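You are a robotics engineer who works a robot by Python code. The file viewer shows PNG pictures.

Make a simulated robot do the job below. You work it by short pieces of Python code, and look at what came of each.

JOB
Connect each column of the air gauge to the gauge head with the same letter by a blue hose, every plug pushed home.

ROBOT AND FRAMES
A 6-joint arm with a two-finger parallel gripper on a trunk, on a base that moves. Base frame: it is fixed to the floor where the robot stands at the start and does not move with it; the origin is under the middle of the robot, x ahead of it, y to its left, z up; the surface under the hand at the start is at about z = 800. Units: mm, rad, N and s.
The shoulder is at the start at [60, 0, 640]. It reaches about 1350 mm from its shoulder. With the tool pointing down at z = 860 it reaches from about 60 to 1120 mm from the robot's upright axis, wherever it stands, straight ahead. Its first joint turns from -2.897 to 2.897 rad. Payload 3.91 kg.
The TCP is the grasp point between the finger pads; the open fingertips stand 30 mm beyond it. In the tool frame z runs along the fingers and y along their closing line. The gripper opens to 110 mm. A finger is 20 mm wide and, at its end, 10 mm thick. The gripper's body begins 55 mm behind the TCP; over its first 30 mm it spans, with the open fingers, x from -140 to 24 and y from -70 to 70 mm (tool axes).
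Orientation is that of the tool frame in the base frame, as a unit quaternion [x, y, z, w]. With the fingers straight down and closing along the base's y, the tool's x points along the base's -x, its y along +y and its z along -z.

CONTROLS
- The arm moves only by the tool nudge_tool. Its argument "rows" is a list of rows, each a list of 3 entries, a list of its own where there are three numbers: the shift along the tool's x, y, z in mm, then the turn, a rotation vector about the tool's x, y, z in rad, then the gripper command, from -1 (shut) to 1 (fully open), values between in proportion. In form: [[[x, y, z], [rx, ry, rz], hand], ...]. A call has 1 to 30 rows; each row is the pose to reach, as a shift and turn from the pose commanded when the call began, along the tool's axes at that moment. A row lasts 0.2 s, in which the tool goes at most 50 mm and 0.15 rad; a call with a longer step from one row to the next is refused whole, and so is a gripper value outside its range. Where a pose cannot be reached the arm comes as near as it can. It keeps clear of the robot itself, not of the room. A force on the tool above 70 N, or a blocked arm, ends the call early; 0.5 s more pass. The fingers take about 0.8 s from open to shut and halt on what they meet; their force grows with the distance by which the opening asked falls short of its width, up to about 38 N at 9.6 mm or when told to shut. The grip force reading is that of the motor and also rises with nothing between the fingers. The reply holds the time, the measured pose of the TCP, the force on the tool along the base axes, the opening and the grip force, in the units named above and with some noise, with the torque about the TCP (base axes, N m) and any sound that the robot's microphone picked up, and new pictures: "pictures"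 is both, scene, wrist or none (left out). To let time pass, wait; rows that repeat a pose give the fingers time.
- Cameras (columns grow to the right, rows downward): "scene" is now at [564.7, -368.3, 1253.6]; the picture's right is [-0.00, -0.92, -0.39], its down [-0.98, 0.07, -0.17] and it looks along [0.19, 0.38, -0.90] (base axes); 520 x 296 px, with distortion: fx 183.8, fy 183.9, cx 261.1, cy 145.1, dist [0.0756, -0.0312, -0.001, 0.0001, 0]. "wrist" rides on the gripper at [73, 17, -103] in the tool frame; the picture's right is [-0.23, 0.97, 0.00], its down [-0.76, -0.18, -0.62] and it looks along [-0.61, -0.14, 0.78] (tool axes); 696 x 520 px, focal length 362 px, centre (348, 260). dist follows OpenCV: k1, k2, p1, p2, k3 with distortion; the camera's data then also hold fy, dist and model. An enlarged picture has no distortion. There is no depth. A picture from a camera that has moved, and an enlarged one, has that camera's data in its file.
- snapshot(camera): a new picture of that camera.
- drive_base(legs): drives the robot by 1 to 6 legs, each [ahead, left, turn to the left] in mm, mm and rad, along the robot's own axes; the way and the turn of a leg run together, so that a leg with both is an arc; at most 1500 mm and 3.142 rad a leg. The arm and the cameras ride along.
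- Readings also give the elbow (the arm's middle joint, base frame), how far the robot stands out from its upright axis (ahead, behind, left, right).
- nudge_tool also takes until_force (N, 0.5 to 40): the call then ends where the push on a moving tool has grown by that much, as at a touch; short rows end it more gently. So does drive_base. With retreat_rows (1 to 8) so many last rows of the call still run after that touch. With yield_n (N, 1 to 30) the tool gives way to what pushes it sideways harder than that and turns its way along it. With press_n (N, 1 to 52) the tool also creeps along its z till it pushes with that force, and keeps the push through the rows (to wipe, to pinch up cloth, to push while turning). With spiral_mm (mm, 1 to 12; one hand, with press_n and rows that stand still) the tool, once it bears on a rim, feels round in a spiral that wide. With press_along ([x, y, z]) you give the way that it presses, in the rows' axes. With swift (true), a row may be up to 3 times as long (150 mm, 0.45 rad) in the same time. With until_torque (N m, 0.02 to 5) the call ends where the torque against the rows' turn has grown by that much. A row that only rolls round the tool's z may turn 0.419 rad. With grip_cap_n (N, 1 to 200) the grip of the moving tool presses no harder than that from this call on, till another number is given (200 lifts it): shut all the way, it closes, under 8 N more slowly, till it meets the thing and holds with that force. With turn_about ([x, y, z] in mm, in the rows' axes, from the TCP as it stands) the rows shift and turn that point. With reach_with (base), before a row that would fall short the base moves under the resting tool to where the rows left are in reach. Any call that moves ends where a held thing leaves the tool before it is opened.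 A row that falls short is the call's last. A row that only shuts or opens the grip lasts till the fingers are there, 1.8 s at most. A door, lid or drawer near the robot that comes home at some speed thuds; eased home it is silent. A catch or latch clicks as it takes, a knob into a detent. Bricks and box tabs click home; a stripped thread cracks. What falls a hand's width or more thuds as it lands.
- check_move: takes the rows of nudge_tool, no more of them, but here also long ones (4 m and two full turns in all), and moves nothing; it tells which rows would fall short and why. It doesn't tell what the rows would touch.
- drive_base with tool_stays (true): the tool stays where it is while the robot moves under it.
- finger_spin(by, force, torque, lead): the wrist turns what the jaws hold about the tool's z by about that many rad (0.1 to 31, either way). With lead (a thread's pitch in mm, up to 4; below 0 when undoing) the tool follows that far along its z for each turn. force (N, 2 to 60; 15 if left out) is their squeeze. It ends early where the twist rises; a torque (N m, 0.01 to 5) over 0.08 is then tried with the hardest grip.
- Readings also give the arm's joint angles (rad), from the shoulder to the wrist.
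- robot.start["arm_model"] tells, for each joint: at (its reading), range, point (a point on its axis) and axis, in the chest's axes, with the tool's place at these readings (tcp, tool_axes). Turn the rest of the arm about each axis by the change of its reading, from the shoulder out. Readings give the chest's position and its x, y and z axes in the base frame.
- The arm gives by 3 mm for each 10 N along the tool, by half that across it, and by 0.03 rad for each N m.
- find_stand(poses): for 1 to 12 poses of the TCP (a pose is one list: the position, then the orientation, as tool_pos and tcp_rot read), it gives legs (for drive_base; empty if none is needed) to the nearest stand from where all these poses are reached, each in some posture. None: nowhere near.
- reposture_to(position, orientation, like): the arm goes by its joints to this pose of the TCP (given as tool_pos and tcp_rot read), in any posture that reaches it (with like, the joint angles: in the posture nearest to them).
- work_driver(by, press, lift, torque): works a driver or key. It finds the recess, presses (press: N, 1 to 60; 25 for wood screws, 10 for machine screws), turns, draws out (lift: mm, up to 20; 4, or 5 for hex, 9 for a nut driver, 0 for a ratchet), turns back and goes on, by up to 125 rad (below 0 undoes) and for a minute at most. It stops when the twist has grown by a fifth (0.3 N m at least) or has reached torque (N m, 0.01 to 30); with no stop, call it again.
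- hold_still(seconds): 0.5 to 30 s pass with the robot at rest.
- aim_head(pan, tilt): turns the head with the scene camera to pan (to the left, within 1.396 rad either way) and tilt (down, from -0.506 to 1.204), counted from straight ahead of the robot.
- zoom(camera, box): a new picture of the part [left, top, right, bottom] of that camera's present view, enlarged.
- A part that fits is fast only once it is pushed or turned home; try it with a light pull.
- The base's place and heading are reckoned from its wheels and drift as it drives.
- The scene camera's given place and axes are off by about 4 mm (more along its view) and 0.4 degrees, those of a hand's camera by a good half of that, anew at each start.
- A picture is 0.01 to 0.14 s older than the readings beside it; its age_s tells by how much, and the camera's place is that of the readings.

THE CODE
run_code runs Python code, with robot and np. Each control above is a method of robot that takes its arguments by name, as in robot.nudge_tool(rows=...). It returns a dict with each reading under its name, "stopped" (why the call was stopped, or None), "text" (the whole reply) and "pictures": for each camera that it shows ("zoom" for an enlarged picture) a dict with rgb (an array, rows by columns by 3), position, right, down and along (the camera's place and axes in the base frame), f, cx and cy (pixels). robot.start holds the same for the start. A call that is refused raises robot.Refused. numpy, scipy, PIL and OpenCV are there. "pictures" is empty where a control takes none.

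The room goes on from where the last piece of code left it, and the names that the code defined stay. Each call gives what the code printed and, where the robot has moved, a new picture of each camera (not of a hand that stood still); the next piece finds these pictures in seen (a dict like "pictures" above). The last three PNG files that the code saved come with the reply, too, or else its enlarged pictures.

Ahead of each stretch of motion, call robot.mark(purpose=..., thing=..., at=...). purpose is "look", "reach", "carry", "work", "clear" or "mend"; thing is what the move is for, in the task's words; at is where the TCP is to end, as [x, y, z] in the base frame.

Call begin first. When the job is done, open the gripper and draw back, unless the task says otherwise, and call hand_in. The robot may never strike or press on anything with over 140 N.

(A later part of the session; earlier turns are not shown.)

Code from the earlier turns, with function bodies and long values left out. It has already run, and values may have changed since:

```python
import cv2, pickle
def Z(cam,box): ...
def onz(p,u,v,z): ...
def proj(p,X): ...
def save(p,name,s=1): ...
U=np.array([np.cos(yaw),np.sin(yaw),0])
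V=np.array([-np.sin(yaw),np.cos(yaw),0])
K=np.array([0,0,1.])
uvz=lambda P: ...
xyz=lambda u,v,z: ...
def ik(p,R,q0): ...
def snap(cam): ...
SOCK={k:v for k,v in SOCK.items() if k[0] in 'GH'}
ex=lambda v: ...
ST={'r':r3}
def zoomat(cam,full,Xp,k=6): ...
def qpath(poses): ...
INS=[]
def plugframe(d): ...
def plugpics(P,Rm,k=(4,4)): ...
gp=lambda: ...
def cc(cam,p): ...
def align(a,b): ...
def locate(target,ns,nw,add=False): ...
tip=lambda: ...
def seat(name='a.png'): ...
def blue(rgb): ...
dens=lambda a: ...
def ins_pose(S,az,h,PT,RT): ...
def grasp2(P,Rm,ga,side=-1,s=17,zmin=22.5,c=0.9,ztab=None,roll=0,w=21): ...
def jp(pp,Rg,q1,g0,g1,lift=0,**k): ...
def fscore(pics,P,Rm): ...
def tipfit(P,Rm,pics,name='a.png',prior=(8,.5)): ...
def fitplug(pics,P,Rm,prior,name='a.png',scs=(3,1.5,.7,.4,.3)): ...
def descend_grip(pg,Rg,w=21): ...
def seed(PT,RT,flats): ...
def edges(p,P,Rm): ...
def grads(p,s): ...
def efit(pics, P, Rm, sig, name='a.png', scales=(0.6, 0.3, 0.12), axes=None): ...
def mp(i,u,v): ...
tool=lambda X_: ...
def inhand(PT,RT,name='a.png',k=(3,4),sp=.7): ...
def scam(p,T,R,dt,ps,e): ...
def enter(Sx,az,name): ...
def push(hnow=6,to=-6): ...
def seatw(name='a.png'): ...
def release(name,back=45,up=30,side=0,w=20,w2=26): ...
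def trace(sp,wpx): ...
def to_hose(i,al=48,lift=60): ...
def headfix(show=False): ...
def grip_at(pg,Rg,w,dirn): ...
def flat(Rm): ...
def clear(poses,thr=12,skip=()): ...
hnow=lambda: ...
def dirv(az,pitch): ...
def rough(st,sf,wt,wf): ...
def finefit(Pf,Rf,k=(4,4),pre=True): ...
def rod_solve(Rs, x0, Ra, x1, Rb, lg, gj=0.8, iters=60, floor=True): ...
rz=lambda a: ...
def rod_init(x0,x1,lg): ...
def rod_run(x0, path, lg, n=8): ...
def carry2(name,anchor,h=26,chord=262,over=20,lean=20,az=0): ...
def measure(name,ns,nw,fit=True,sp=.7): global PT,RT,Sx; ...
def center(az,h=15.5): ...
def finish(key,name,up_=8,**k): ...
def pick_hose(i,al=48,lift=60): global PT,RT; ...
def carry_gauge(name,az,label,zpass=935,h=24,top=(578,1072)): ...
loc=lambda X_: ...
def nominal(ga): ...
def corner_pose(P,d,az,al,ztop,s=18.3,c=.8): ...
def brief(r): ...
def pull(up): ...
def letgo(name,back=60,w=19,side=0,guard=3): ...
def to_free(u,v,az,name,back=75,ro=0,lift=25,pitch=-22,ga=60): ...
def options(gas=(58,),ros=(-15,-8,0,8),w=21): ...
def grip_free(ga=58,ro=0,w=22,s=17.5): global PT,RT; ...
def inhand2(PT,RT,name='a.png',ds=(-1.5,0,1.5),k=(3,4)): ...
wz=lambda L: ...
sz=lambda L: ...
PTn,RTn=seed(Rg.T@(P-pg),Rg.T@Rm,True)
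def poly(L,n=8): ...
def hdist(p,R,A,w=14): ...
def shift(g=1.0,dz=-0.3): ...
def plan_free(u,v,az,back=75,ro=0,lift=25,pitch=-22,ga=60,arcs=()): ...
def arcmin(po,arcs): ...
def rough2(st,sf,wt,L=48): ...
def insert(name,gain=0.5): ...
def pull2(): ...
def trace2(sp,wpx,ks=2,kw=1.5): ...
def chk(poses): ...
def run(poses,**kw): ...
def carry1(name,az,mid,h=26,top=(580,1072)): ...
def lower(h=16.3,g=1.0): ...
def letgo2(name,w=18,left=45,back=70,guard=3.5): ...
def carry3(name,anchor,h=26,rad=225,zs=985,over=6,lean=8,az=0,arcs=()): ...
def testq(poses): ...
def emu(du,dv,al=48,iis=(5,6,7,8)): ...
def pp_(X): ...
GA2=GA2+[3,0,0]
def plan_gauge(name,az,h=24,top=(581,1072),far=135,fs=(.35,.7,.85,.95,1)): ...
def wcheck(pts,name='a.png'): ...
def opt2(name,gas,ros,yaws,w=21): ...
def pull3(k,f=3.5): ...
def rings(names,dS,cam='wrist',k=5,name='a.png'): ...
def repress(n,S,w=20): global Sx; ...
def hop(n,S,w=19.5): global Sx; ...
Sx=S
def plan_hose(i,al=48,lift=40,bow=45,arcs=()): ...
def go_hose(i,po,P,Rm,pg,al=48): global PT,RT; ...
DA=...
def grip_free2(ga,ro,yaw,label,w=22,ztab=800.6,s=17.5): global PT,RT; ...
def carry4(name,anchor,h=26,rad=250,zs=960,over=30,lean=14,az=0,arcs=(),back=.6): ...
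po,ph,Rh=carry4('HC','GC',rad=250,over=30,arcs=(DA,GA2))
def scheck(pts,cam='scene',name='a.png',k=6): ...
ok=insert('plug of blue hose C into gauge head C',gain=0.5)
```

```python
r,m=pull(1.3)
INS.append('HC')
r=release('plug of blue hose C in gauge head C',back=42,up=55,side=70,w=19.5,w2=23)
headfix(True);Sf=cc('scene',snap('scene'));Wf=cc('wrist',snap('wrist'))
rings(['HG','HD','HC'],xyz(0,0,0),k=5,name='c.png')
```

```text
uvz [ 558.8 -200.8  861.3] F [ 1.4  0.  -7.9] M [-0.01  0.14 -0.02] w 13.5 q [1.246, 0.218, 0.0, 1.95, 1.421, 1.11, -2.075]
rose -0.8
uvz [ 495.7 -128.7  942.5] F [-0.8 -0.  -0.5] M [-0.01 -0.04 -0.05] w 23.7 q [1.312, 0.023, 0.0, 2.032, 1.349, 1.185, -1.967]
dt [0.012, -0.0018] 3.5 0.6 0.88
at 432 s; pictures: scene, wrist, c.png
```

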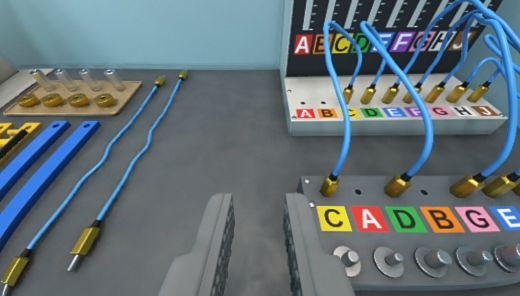

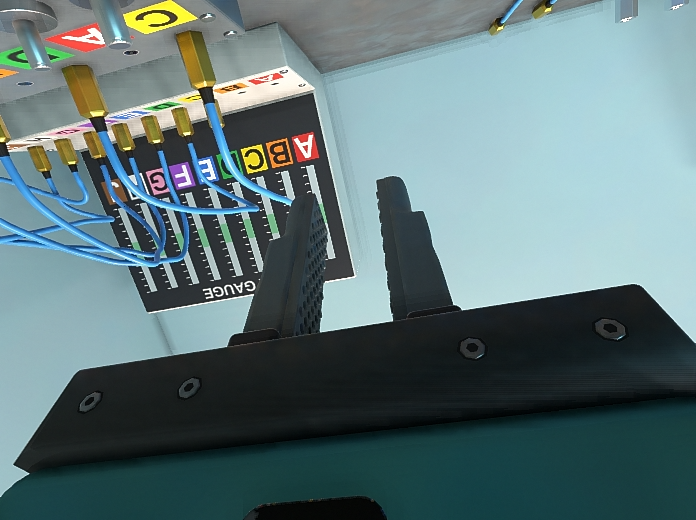

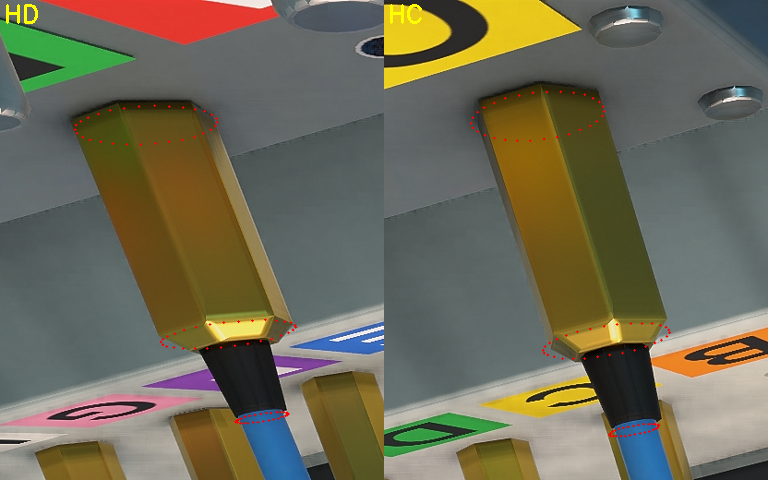

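```python
zs=Z('scene',[270,0,480,119.5]);zw=Z('wrist',[150,70,350,220]);save(zs,'a.png',2);save(zw,'b.png',1.5);Sz=cc('scene',zs);Wz=cc('wrist',zw)
```

```text
at 432 s; pictures: a.png, b.png
```

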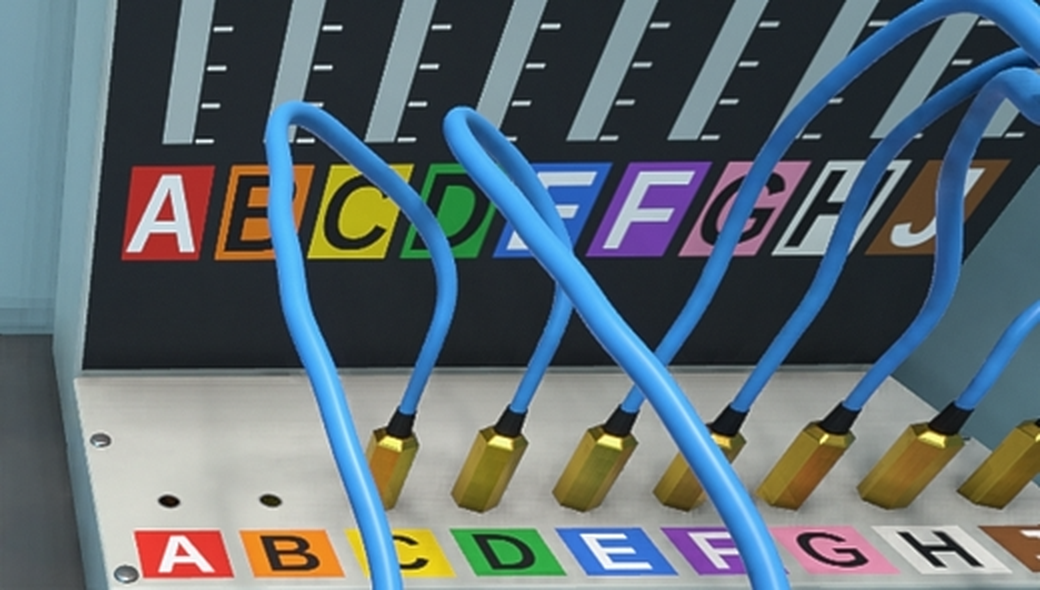

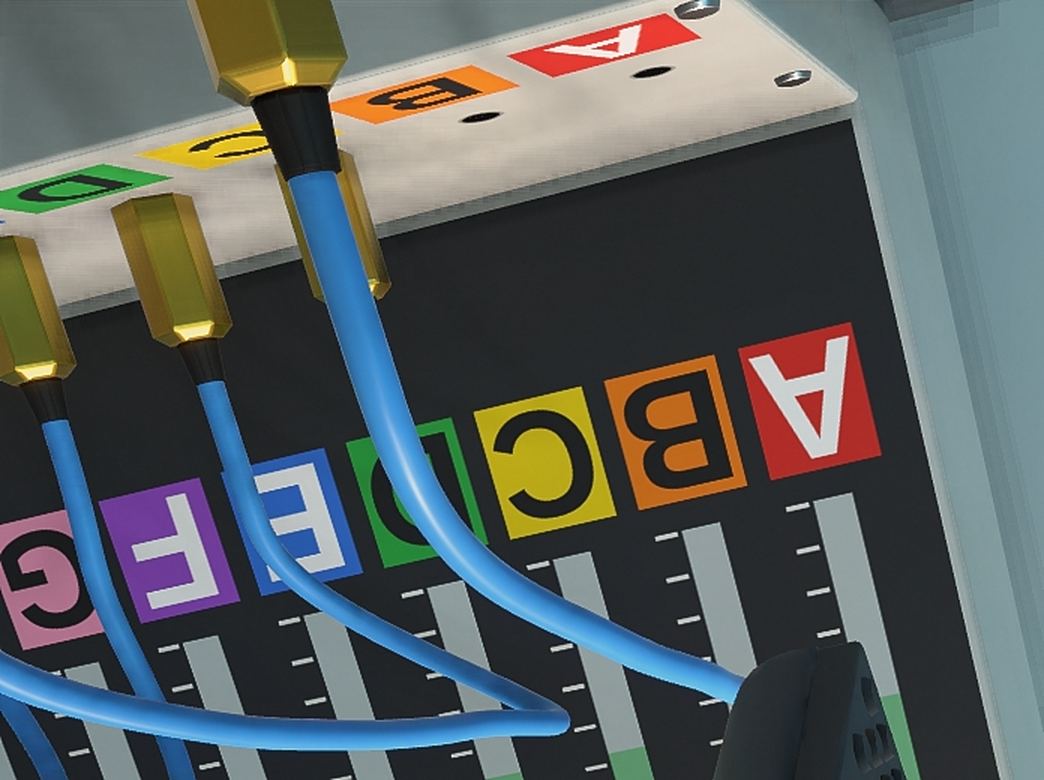

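```python
t=trace2([(385,588),(350,460),(305,330),(283,210),(281,130)],[(312,180),(350,320),(400,450),(460,560),(600,640),(740,690),(800,712)]);print(t)
print(trace2([(770,588),(700,440),(600,310),(510,205),(455,130)],[(0,665),(100,705),(250,730),(400,735),(560,718)]))
CAr=poly([(585,-201,870),(590,-202,891),(608,-203,908),(638,-201,925),(690,-197,940),(735,-203,948),(772,-228,940),(775,-258,915),(752,-268,885),(749,-268,870)])
for az in (-40,-44):
    p,R=ins_pose(SOCK['GB'],az,0,PTn,RTn);q,c=ik(p,R,np.array([1.0,.3,0,1.6,.5,.5,2.5]));print(az,q.round(2),end=' ');clear([(p,R,14),(p,R,18)],25)
    for pp in (p+24*K,p): print([((xyz(*a)-pp)@R).round().astype(int).tolist() for a in CAr[::8]])
pl=plan_hose(7,lift=25,bow=10,arcs=(CAr,))
```

```text
[[663.0, -234.0, 873.0, 0.0], [636.0, -202.0, 925.0, 0.0], [666.0, -198.0, 936.0, 0.1], [705.0, -201.0, 944.0, 0.0], [741.0, -208.0, 950.0, 0.0]]
[[615.0, -275.0, 911.0, 0.0], [643.0, -270.0, 924.0, 0.0], [676.0, -262.0, 935.0, 0.0], [714.0, -256.0, 942.0, 0.1], [751.0, -255.0, 947.0, 0.0]]
-40 [0.86 0.27 0.   1.71 0.27 0.45 2.77] clearance: {'head-hblock': (18.3, 1), 'fing-gbase': (4.4, 0), 'fing-plugGC': (10.4, 1)}
[[-109, 80, -67], [-91, 77, -79], [-69, 66, -82], [-42, 46, -80], [-4, 9, -67], [30, -15, -47], [57, -20, -11], [57, 1, 22], [28, 24, 37]]
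[[-93, 80, -84], [-75, 77, -97], [-53, 66, -100], [-26, 46, -98], [12, 9, -84], [46, -15, -65], [74, -20, -29], [73, 1, 4], [44, 24, 19]]
-44 [0.85 0.27 0.   1.71 0.14 0.43 2.95] clearance: {'head-hblock': (23.2, 1), 'fing-gbase': (4.4, 0), 'fing-plugGC': (11.5, 1)}
[[-104, 90, -63], [-87, 87, -75], [-66, 75, -79], [-39, 53, -78], [-3, 14, -66], [29, -13, -47], [56, -21, -12], [57, -1, 22], [30, 22, 38]]
[[-88, 90, -80], [-71, 87, -93], [-49, 75, -97], [-23, 53, -96], [13, 14, -84], [45, -13, -65], [73, -21, -30], [73, -1, 4], [46, 22, 20]]
clearance: {'fing-table': (17.9, 24)}
33 rows in reach
{}
at 432 s; pictures: scene, wrist
```

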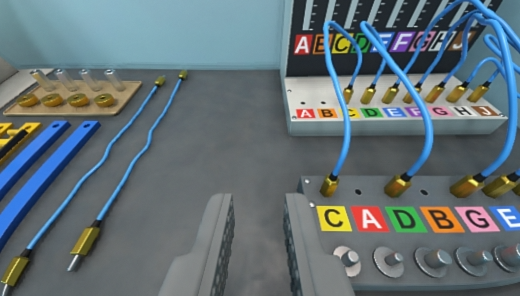

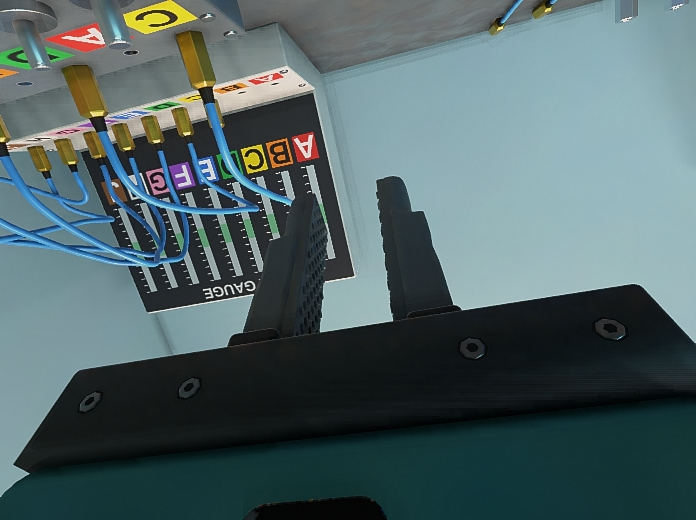

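```python
ok=go_hose(7,*pl);print(ok)
```

```text
uvz [565.6  50.6 868.9] F [-0.2 -0.1  0.2] M [-0.01  0.01 -0.01] w 23.7 q [0.583, 0.187, 0.0, 1.85, -0.44, 1.817, 2.608]
dt [0.0024, 0.0012] 2.4 0.7 0.91
plug front [532.19  53.31 806.56] az -179.9 pitch 0.9 roll -1.9
plug front [532.61  53.37 806.64] az -179.9 pitch 1.0 roll 1.1
[2.78 2.97]
uvz [566.4  52.4 828.2] F [-0.6 -0.5 -0.1] M [ 0.03 -0.02  0.01] w 13.5 q [0.578, 0.216, 0.0, 1.895, -0.435, 1.761, 2.641]
   >> mean force: [-0.09, -0.11, -0.05]
in hand [-5.93 -0.02 38.87] gamma 41.5 side -0.2 roll -1.6 [2.86 3.2 ]
True
at 442 s; pictures: scene, wrist, c.png, a.png
```

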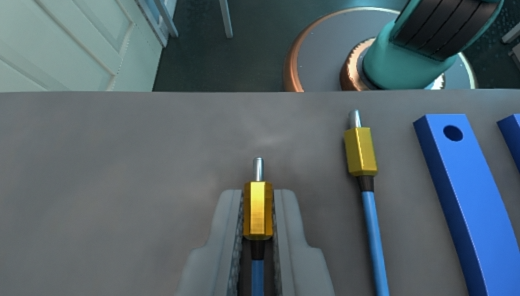

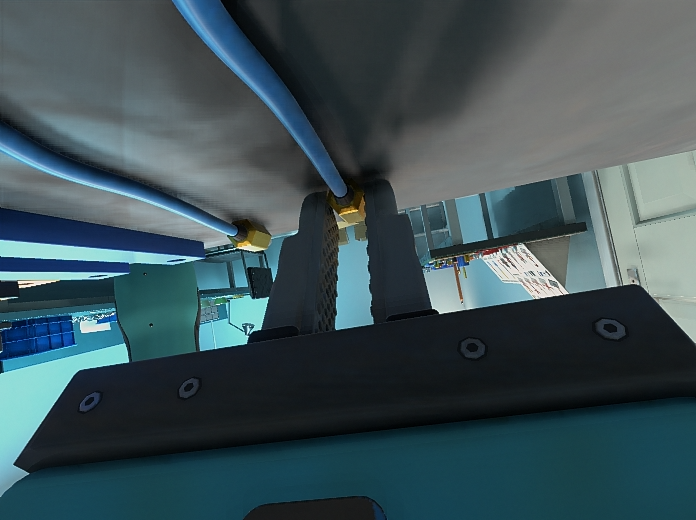

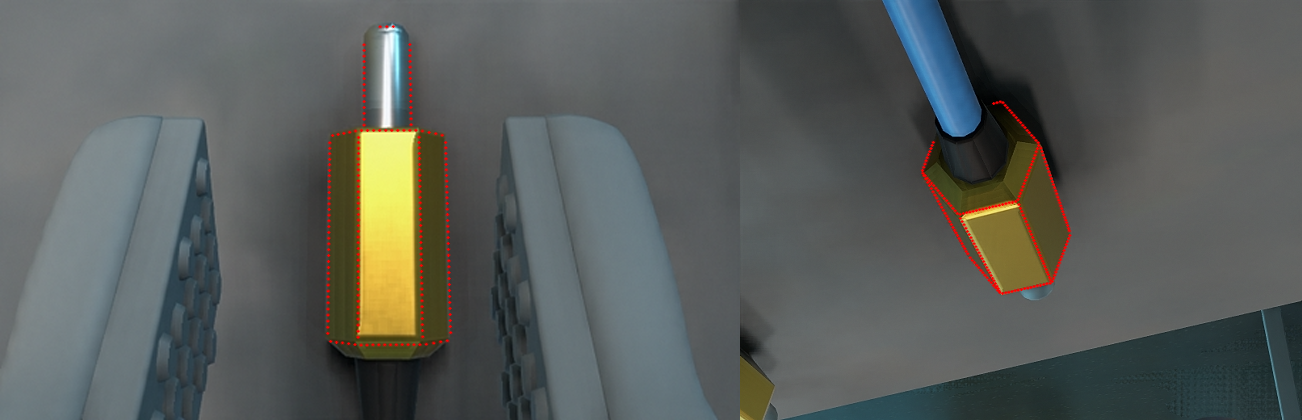

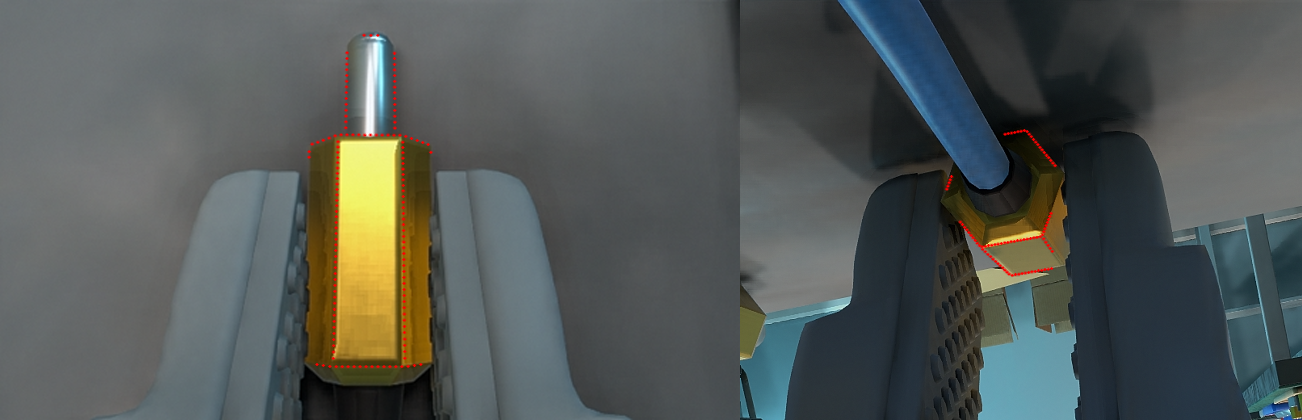

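```python
po,ph,Rh=plan_gauge('GB',-41,far=145)
Q=qpath(po);print(Q.min(0).round(2),Q.max(0).round(2));clear(po,22)
if Q[:,6].max()<2.95:
    robot.mark(purpose='carry',thing='plug of blue hose to column B of the air gauge',at=(ph-K*24).round().tolist())
    r=run(po)
    e=measure('GB',['GB','GA'],[],sp=1.2)
```

```text
clearance: {'fing-gbase': (3.9, 30)}
31 rows in reach
[ 0.58 -0.22  0.    1.68 -0.42  0.49  2.02] [0.98 0.26 0.   1.88 0.64 1.76 2.86]
clearance: {'fing-table': (13.1, 0), 'fing-plugGC': (16.1, 30)}
uvz [ 734.9 -219.7  891.9] F [ 0.2  0.6 -1.2] M [ 0.03 -0.03 -0.02] w 13.5 q [0.862, 0.255, 0.0, 1.684, 0.225, 0.492, 2.826]
socket offset [0.94 0.66 0.01] [ 0. -0.  0.] res mm [-0.  0.  0. -0.]
in hand [-5.98 -0.02 38.55] gamma 42.3 side -0.1 roll 1.3 [2.95 4.05]
tip-socket [0.7  0.91 9.22] axis [-0.009, 0.012, -1.0]
at 449 s; pictures: scene, wrist, b.png, a.png
```

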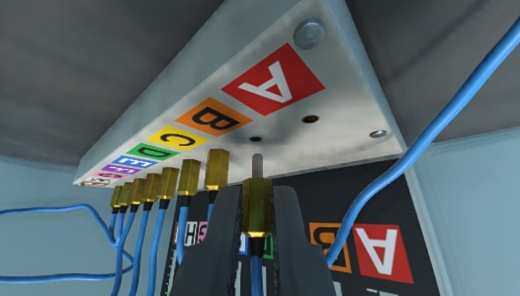

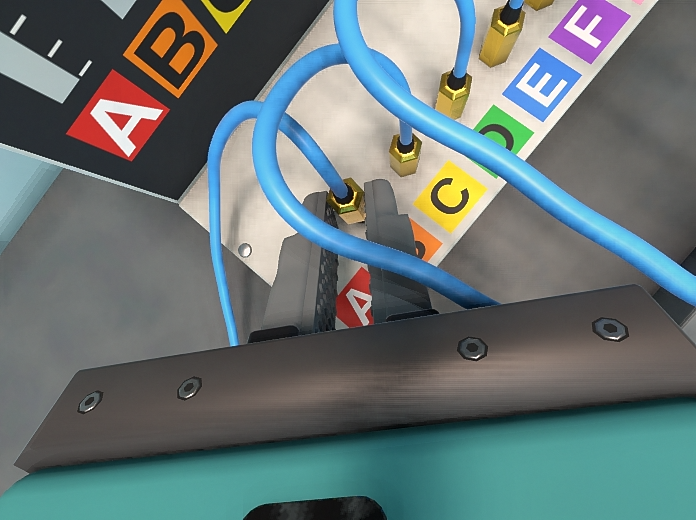

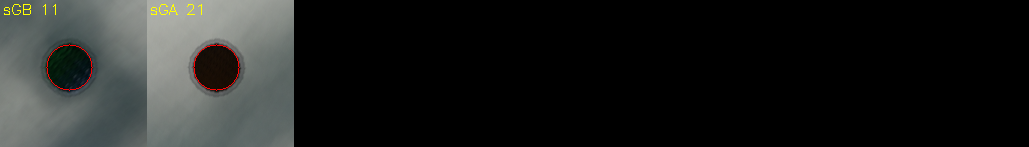

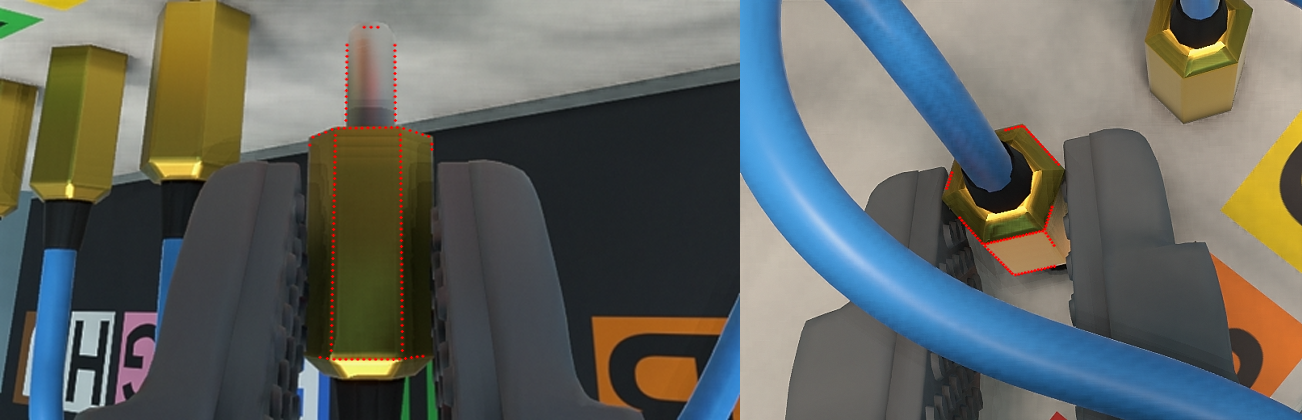

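```python
r=lower(16.8,.8);e=measure('GB',['GB','GA'],[],fit=False);seatw('c.png')
def seated(n,S,name='a.png'):
    Rm0=plugframe(-K+1e-3*U);pics=plugpics(S,Rm0,(4,4));best=None
    for ro in np.radians([0,15,30,45]):
        o=efit(pics,S,Rm0@ex([0,0,ro]),[1.5,1.5,1.0,.004,.004,.25],None,scales=(.35,.15))
        if best is None or sum(o[3])>sum(best[3]): best=o
    P,Rm,s,m=efit(pics,best[0],best[1],[1,1,1,.004,.004,.2],name,scales=(.15,));print(n,'offset from map',uvz(P-SOCK[n]).round(2),m);return P
P_=seated('GC',Sx+SOCK['GC']-SOCK['GB']);print(uvz(Sx-SOCK['GB']))
```

```text
uvz [ 733.3 -222.   886. ] F [ 0.2  0.  -0.4] M [-0.03  0.05 -0.01] w 13.5 q [0.864, 0.258, 0.0, 1.689, 0.23, 0.483, 2.817]
socket offset [-0.12 -0.56  0.16] [ 0. -0.  0.] res mm [-0. -0.  0. -0.]
tip-socket [ 0.12 -0.26  3.16] axis [-0.01, 0.012, -1.0]
GC offset from map [-0.07 -0.75 -0.26] [3.28 3.44]
[-0.12 -0.56  0.16]
at 451 s; pictures: scene, wrist, b.png, c.png, a.png
```

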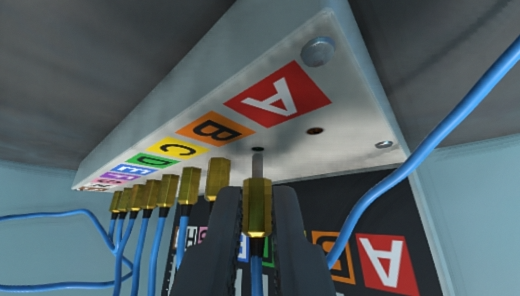

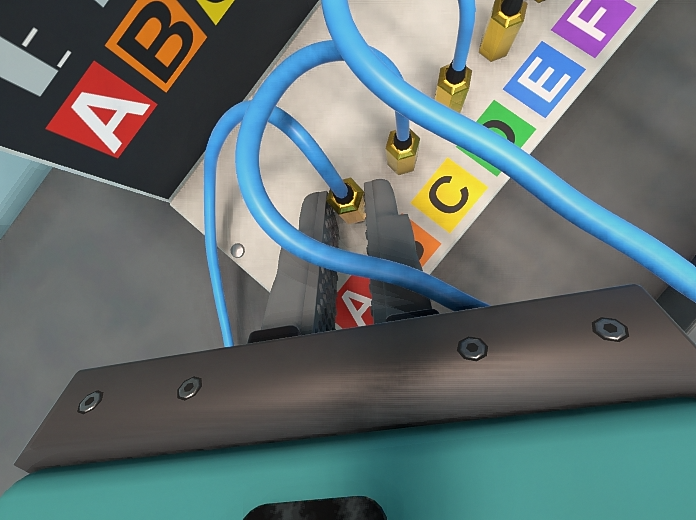

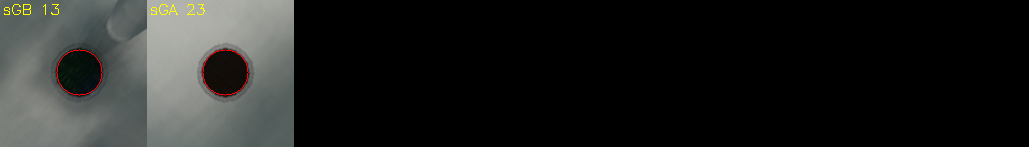

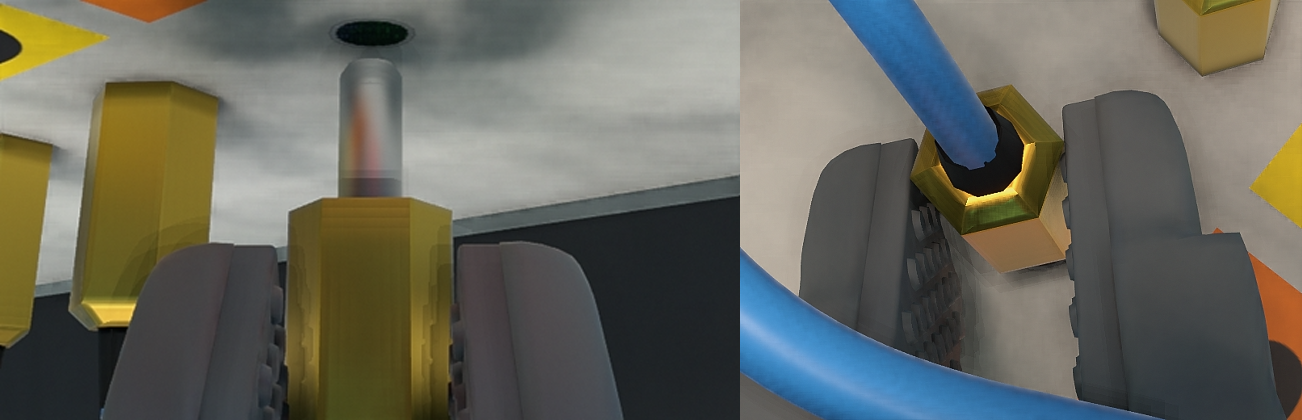

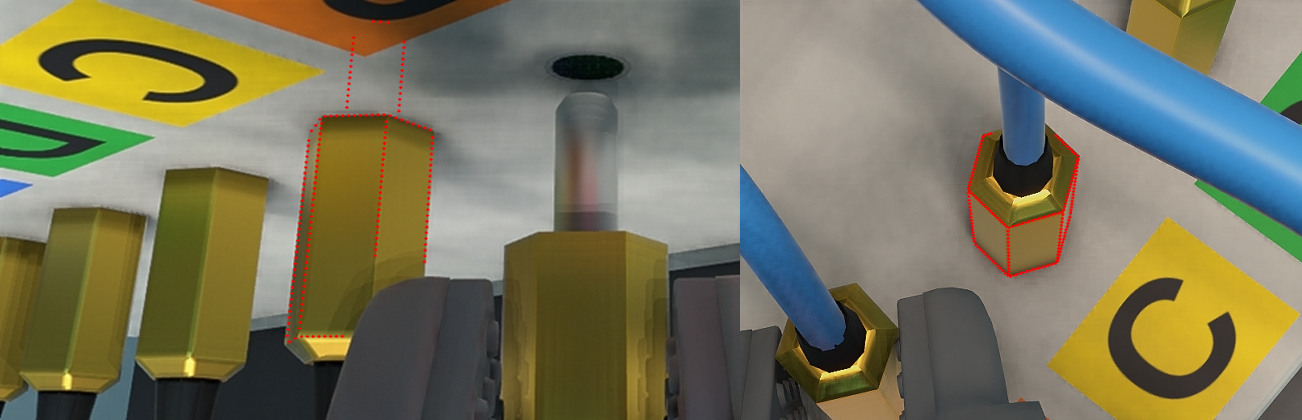

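```python
ok=insert('plug of blue hose into column B of the air gauge',gain=0.5);print(ok)
if ok: r,m=pull3(2.1,4)
```

```text
uvz [ 732.7 -220.7  875.3] F [ 2.3 -1.7  3.1] M [-0.14 -0.09  0.02] w 13.5 q [0.864, 0.262, 0.0, 1.707, 0.243, 0.457, 2.805]
h 6.6
uvz [ 732.9 -220.1  866.7] F [ 2.2  0.4 12. ] M [-0.16 -0.21  0.02] w 13.5 q [0.864, 0.265, 0.0, 1.719, 0.255, 0.438, 2.791]
   >> heard: snap
moved [ 0.21  0.64 -8.6 ]
h -1.9
True
uvz [ 733.3 -220.4  867. ] F [-0.1  0.7 -1.8] M [0.06 0.06 0.06] w 13.5 q [0.864, 0.267, 0.0, 1.712, 0.243, 0.457, 2.803]
rose 0.3
at 454 s; pictures: scene, wrist, a.png
```

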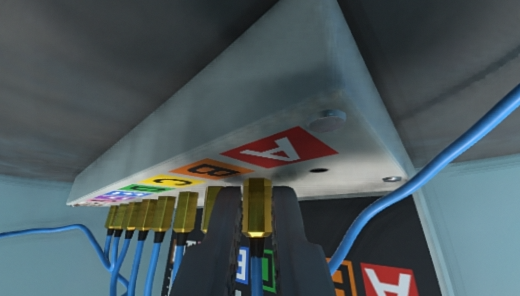

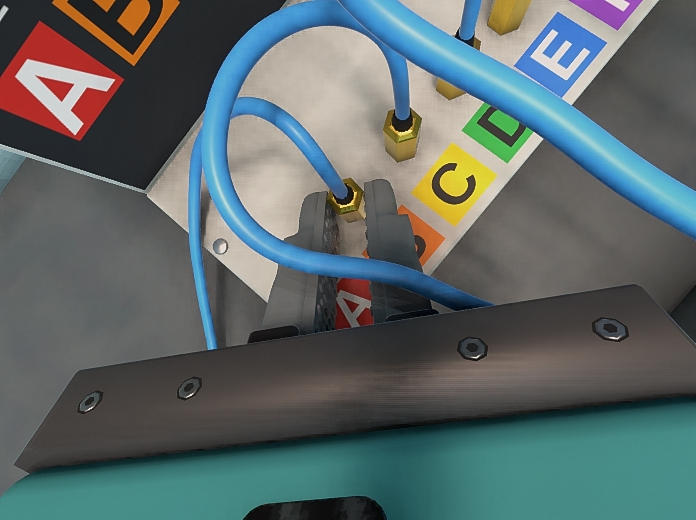

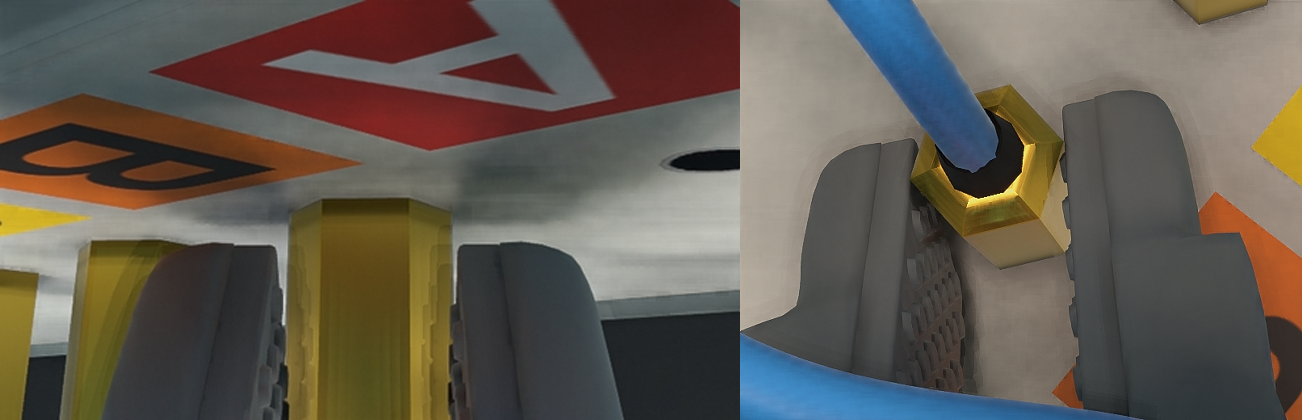

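```python
INS.append('GB')
r=letgo2('plug of blue hose in column B',left=22,back=65)
headfix();Sf=cc('scene',snap('scene'));Wf=cc('wrist',snap('wrist'))
```

```text
clearance: {'fing-gbase': (4.6, 0), 'fing-plugGB': (1.0, 0)}
23 rows in reach
uvz [ 732.4 -221.1  868.9] F [0.6 0.4 0.7] M [-0.03 -0.03 -0.06] w 18.6 q [0.864, 0.267, 0.0, 1.709, 0.239, 0.461, 2.808]
uvz [ 693.7 -155.5  948.4] F [ 0.3  0.3 -0.4] M [0.01 0.02 0.02] w 18.6 q [0.845, 0.112, 0.0, 1.763, 0.182, 0.548, 2.882]
at 460 s; pictures: scene, wrist, 1786_zoom.png
```

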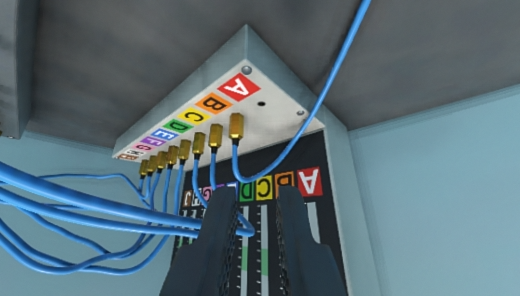

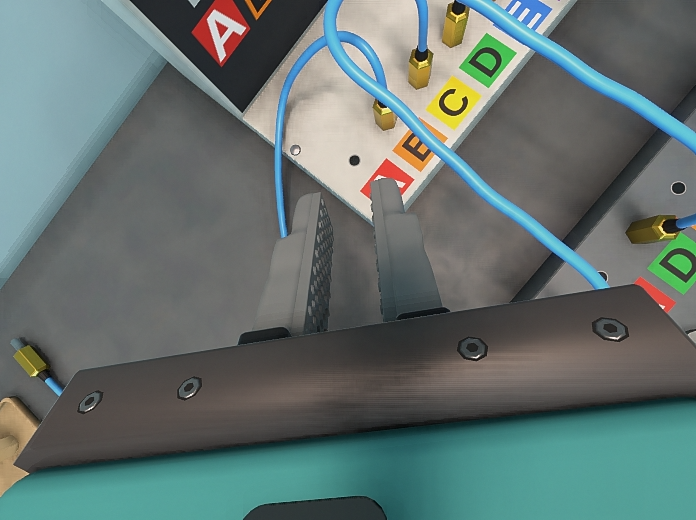

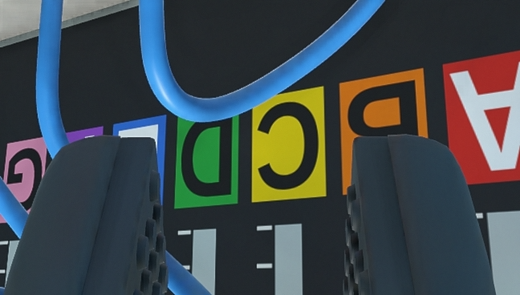

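```python
tr=trace([(235,145),(236,170),(246,180),(275,163),(300,133),(322,97),(338,62)],[(382,90),(374,55),(348,37),(315,48),(290,80),(279,130),(278,190),(283,238)])
print(tr);P_=np.array(tr)[:,:3];print(np.linalg.norm(np.diff(P_,axis=0),axis=1).sum())
print([uvz(onz(Sf,*p,803)).round() for p in ((338,62),(352,32),(367,2))])
t2=trace([(2,172),(50,190),(100,205),(150,217),(195,225),(250,232)],[(603,285),(560,248),(490,195),(430,135),(380,90),(340,55),(329,25),(335,0)]);print(t2)
```

```text
[[751.0, -236.0, 868.0, 0.4], [752.0, -235.0, 893.0, 0.0], [766.0, -235.0, 901.0, 0.0], [792.0, -218.0, 881.0, 0.1], [798.0, -189.0, 853.0, 0.1], [783.0, -156.0, 832.0, 0.0], [771.0, -135.0, 815.0, 0.1]]
190.32196882564273
[array([ 784., -138.,  803.]), array([ 762., -120.,  803.]), array([ 747., -107.,  803.])]
[[629.0, -207.0, 920.0, 0.1], [642.0, -206.0, 924.0, 0.0], [656.0, -205.0, 929.0, 0.1], [675.0, -205.0, 933.0, 0.0], [700.0, -207.0, 938.0, 0.0], [756.0, -218.0, 945.0, 0.0]]
at 460 s; pictures: none, as the robot has not moved
```

```python
CAr=poly([(585,-201,870),(590,-202,891),(608,-205,908),(642,-206,924),(700,-207,938),(756,-218,945),(778,-240,935),(772,-262,912),(752,-268,885)])
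def plan_free2(u,v,az,up=72,lift=25,pitch=0,ga=66,arcs=()):
    Rf=plugframe(dirv(az,pitch));Pf=xyz(u,v,807)
    pg,Rg,zc=grasp2(Pf,Rf,ga);pp=pg+up*K
    q1,c=ik(pp,Rg,np.array([.8,.2,0,1.7,0.1,1.3,0.3]))
    po=jp(pp,Rg,q1,ST['r']['grip_width'],22,lift,vmax=35);c=clear(po,25);chk(po);arcmin(po,arcs)
    if any(v[0]<12 for v in c.values()): raise RuntimeError('too close')
    return po,Pf,Rf,pg
po,Pf,Rf,pg=plan_free2(672,-42,143,arcs=(CAr,DA))
robot.mark(purpose='reach',thing='free plug of blue hose B',at=pg.round().tolist())
r=run(po);headfix(True)
```

```text
clearance: {}
27 rows in reach
{'head': (23, 14, [700.0, -207.0, 938.0]), 'fing': (22, 0, [700.0, -207.0, 938.0])}
{}
uvz [695.7 -61.  902.6] F [ 0.3 -0.5  0.1] M [ 0.01 -0.01  0.  ] w 21.5 q [0.721, 0.367, 0.0, 1.44, -0.03, 1.751, -0.075]
dt [-0.005, -0.004] 5.5 0.7 0.84
at 466 s; pictures: scene, wrist, 1795_zoom.png
```

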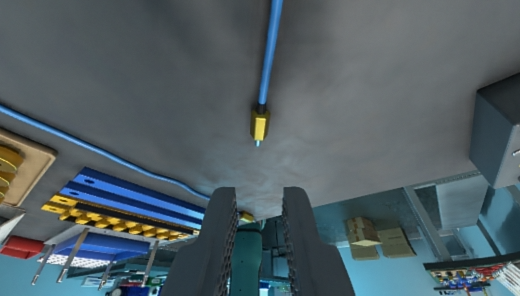

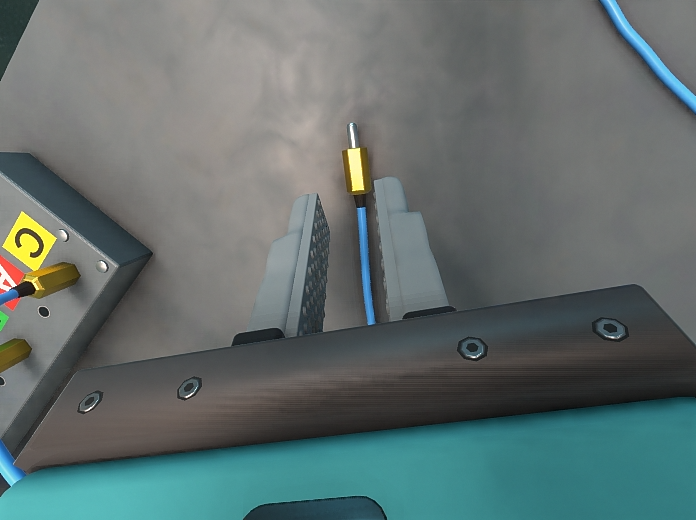

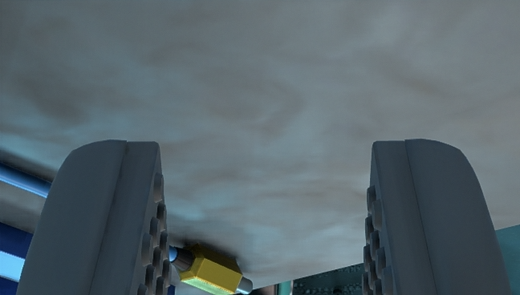

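```python
Pf,Rf=finefit(*rough((257.5,147),(262.5,104),(352,123),(361,207)))
Pf0,Rf0=Pf.copy(),Rf.copy()
opt2('HB',(64,67,70),(0,),(0,4))
```

```text
rough [656. -27. 809.] [691. -59. 809.] [0.1 0.2] 47.5
plug front [666.38 -36.61 806.49] az 138.2 pitch -0.5 roll 1.3
[3.07 3.36] tip [655.9 -27.3 806.4]
yaw 0 ga 64 ro 0 zc 28.5 clearance: {'head-gbase': (16.6, 0), 'fing-table': (1.0, 0)}
    at the head: clearance: {'body-pins': (19.2, 0), 'fing-hblock': (7.9, 1), 'fing-pins': (12.9, 1), 'fing-plugHG': (7.5, 1), 'fing-plugHD': (7.5, 1)}
yaw 0 ga 67 ro 0 zc 28.0 clearance: {'head-gbase': (21.9, 0), 'fing-table': (1.0, 0)}
    at the head: clearance: {'body-pins': (16.1, 0), 'fing-hblock': (7.5, 0), 'fing-pins': (10.3, 1), 'fing-plugHG': (7.5, 1), 'fing-plugHD': (7.5, 1)}
yaw 0 ga 70 ro 0 zc 27.5 clearance: {'fing-table': (0.9, 0)}
    at the head: clearance: {'body-pins': (13.7, 0), 'fing-hblock': (7.2, 0), 'fing-pins': (7.7, 1), 'fing-plugHG': (7.5, 1), 'fing-plugHD': (7.5, 1)}
yaw 4 ga 64 ro 0 zc 28.5 clearance: {'head-gbase': (20.9, 0), 'fing-table': (1.0, 0)}
yaw 4 ga 67 ro 0 zc 28.0 clearance: {'fing-table': (1.0, 0)}
yaw 4 ga 70 ro 0 zc 27.5 clearance: {'fing-table': (0.9, 0)}
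at 466 s; pictures: a.png
```

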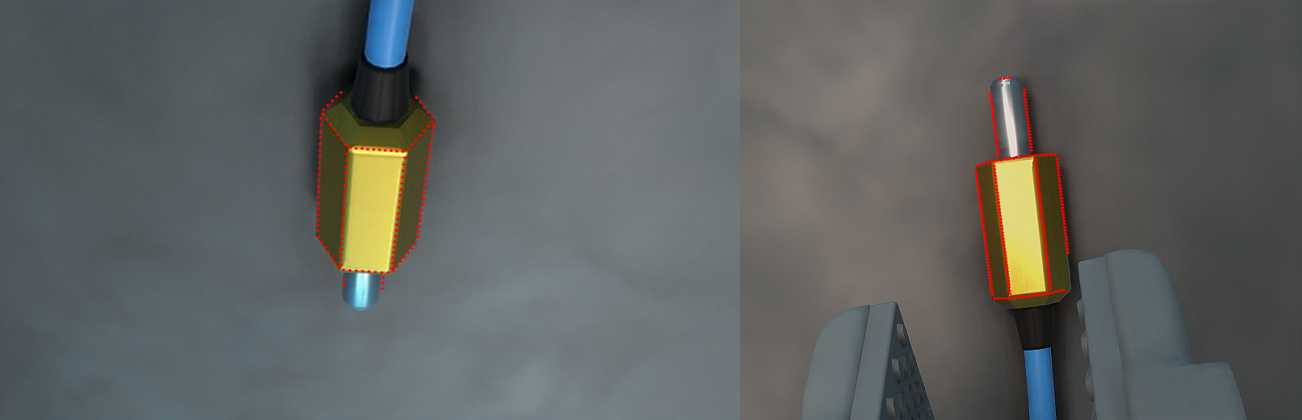

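```python
grip_free2(68,0,0,'free plug of blue hose B',ztab=800)
po,ph,Rh=carry4('HB','GB',rad=222,zs=985,over=4,lean=8,arcs=(CAr,DA,GA2),back=.7)
Q=qpath(po);print(Q.min(0).round(2),Q.max(0).round(2))
```

```text
clearance: {'fing-table': (0.9, 8)}
11 rows in reach
uvz [687.3 -56.4 832.7] F [0.3 2.  0.7] M [ 0.06 -0.01 -0.01] w 13.4 q [0.733, 0.361, 0.0, 1.571, 0.0, 1.58, -0.012]
   >> mean force: [0.42, 0.27, 0.34]
in hand [16.98  0.13 35.27] gamma -67.8 side 0.1 roll 1.5 [3.11 3.13]
clearance: {'fing-plugHG': (7.4, 27), 'fing-plugHD': (7.6, 27), 'fing-hblock': (8.4, 26), 'fing-pins': (10.4, 27)}
27 rows in reach
{}
{'fing': (16, 26, [590.0, -270.0, 891.0])}
{'fing': (11, 25, [591.0, -332.0, 895.0])}
chords [192, 189, 189, 190, 193, 197, 201, 207, 212, 218, 224, 230, 236, 241, 247, 250, 251, 251, 250, 250, 248, 245, 230, 211, 194, 184, 180]
[[664, -37, 819], [659, -37, 843], [653, -39, 867], [646, -43, 887], [639, -48, 902], [633, -54, 915], [627, -60, 926], [621, -67, 936], [614, -74, 944], [606, -82, 951], [599, -90, 957], [590, -100, 961], [581, -109, 964], [571, -121, 966], [561, -139, 969], [551, -163, 971], [543, -189, 971], [539, -215, 971], [537, -241, 970], [539, -267, 967], [544, -292, 963], [552, -314, 955], [562, -322, 934], [570, -313, 910], [578, -307, 885], [583, -304, 869], [585, -303, 862]]
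[ 0.73 -0.02  0.    1.56  0.    1.02 -1.95] [ 1.34  0.35  0.    1.89  1.33  1.58 -0.02]
at 469 s; pictures: scene, wrist, a.png
```

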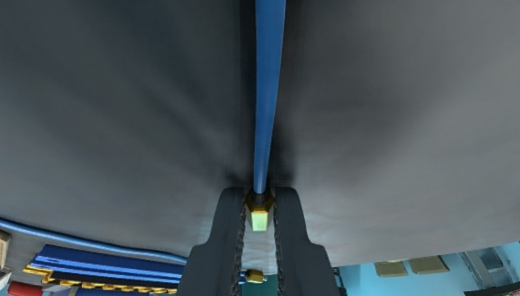

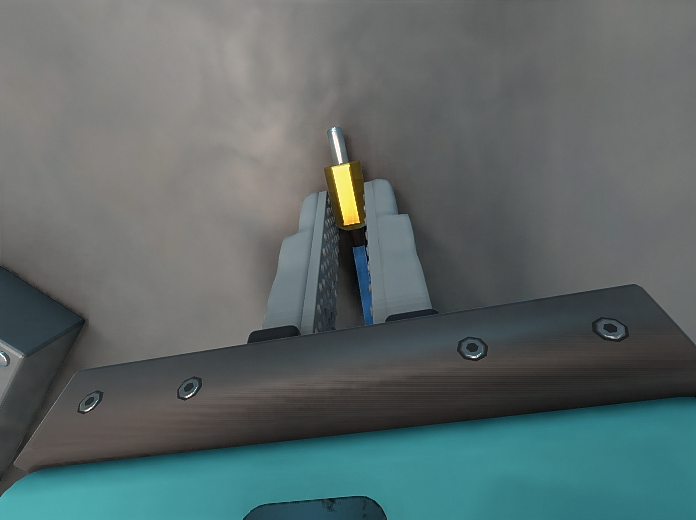

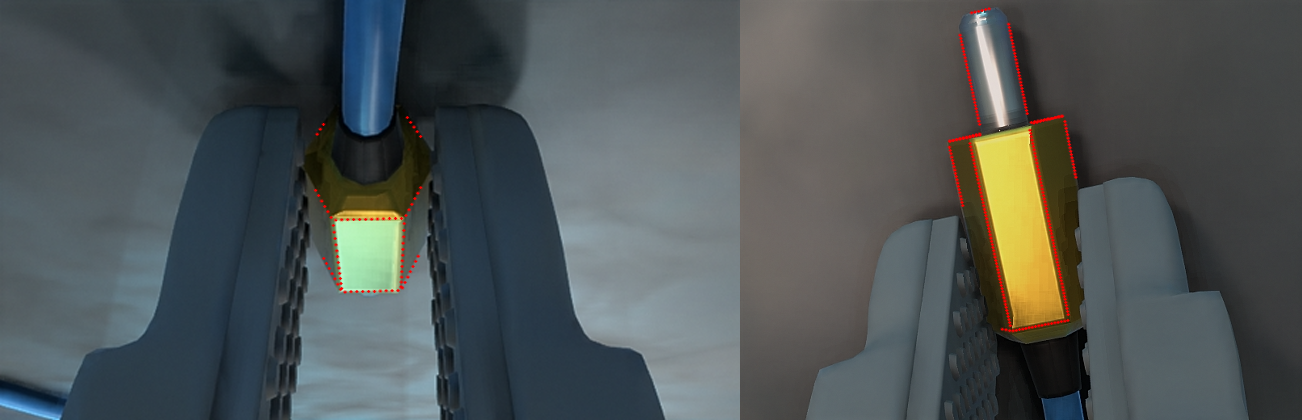

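```python
robot.mark(purpose='carry',thing='plug of blue hose B to gauge head B',at=(ph-K*26).round().tolist())
r=run(po)
e=measure('HB',['HA','HB'],['HA','HB'],sp=1.2)
```

```text
uvz [ 558.7 -301.7  890.9] F [-0.9  0.6 -0.7] M [ 0.01  0.02 -0.02] w 13.4 q [1.288, 0.339, 0.0, 1.712, 1.339, 1.155, -1.955]
socket offset [ 0.73  0.17 -0.49] [-1.   0.1 -0.4] res mm [ 0.    0.07 -0.17  0.06  0.36 -0.06]
in hand [17.11  0.12 35.3 ] gamma -68.4 side 0.2 roll 0.2 [2.84 4.02]
tip-socket [-0.9   0.57 12.42] axis [-0.008, -0.001, -1.0]
at 475 s; pictures: scene, wrist, b.png, a.png
```

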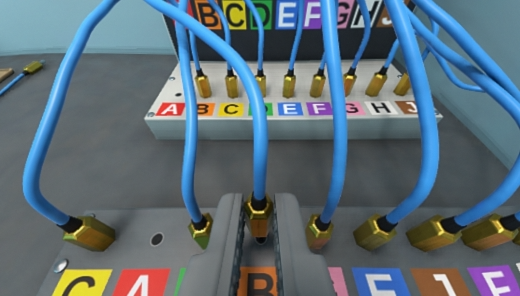

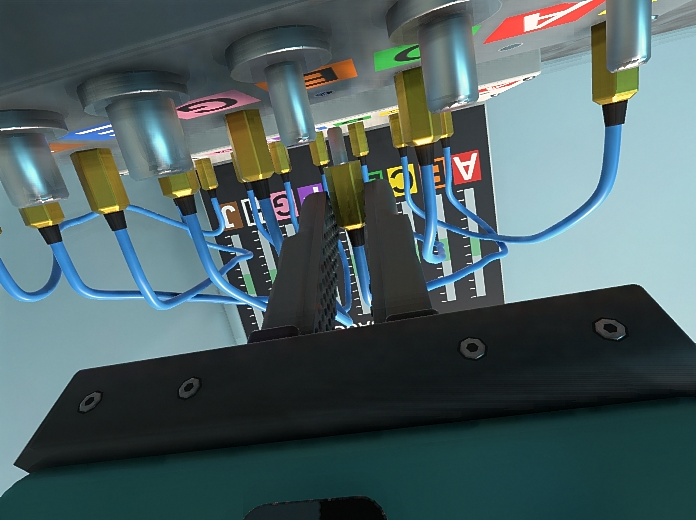

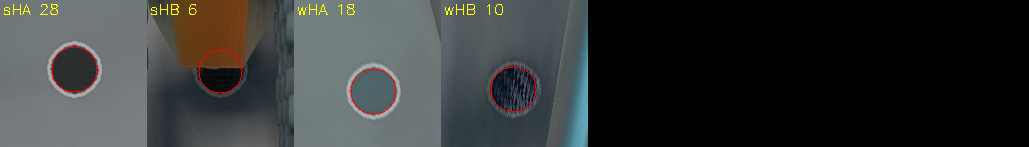

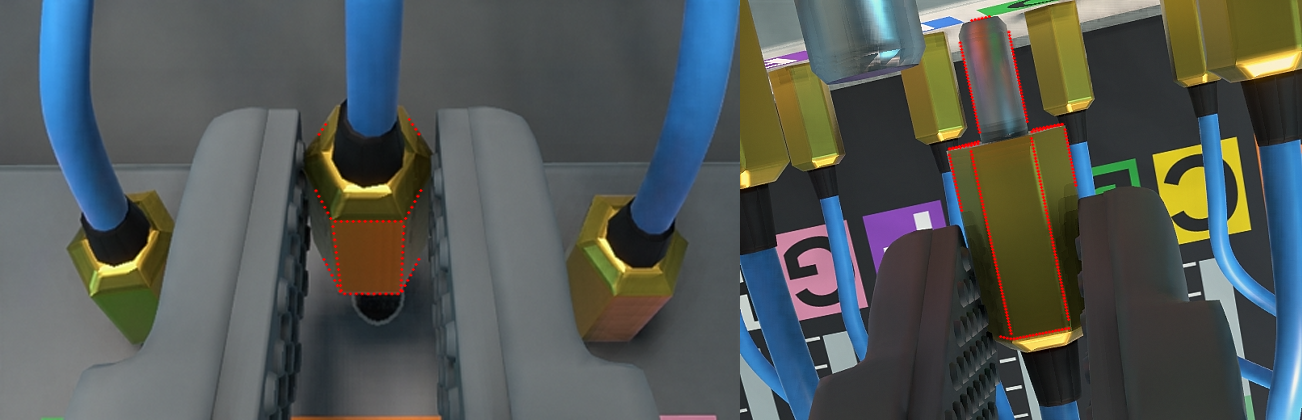

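```python
r=lower(17,.8)
e=measure('HB',['HA'],['HA','HB'],fit=False);scheck([Sx,Sx+SOCK['HA']-SOCK['HB']],name='c.png')
P_=seated('HG',Sx+SOCK['HG']-SOCK['HB'])
```

```text
uvz [ 558.1 -300.3  880. ] F [-0.4 -0.9  0. ] M [0.   0.04 0.02] w 13.4 q [1.286, 0.344, 0.0, 1.724, 1.346, 1.15, -1.972]
socket offset [-1.24 -0.63 -0.68] [-0.   0.   0.1] res mm [-0. -0.]
tip-socket [0.5  2.76 1.73] axis [-0.008, -0.0, -1.0]
HG offset from map [-1.07  0.21 -2.21] [2.02 3.32]
at 476 s; pictures: scene, wrist, b.png, c.png, a.png
```

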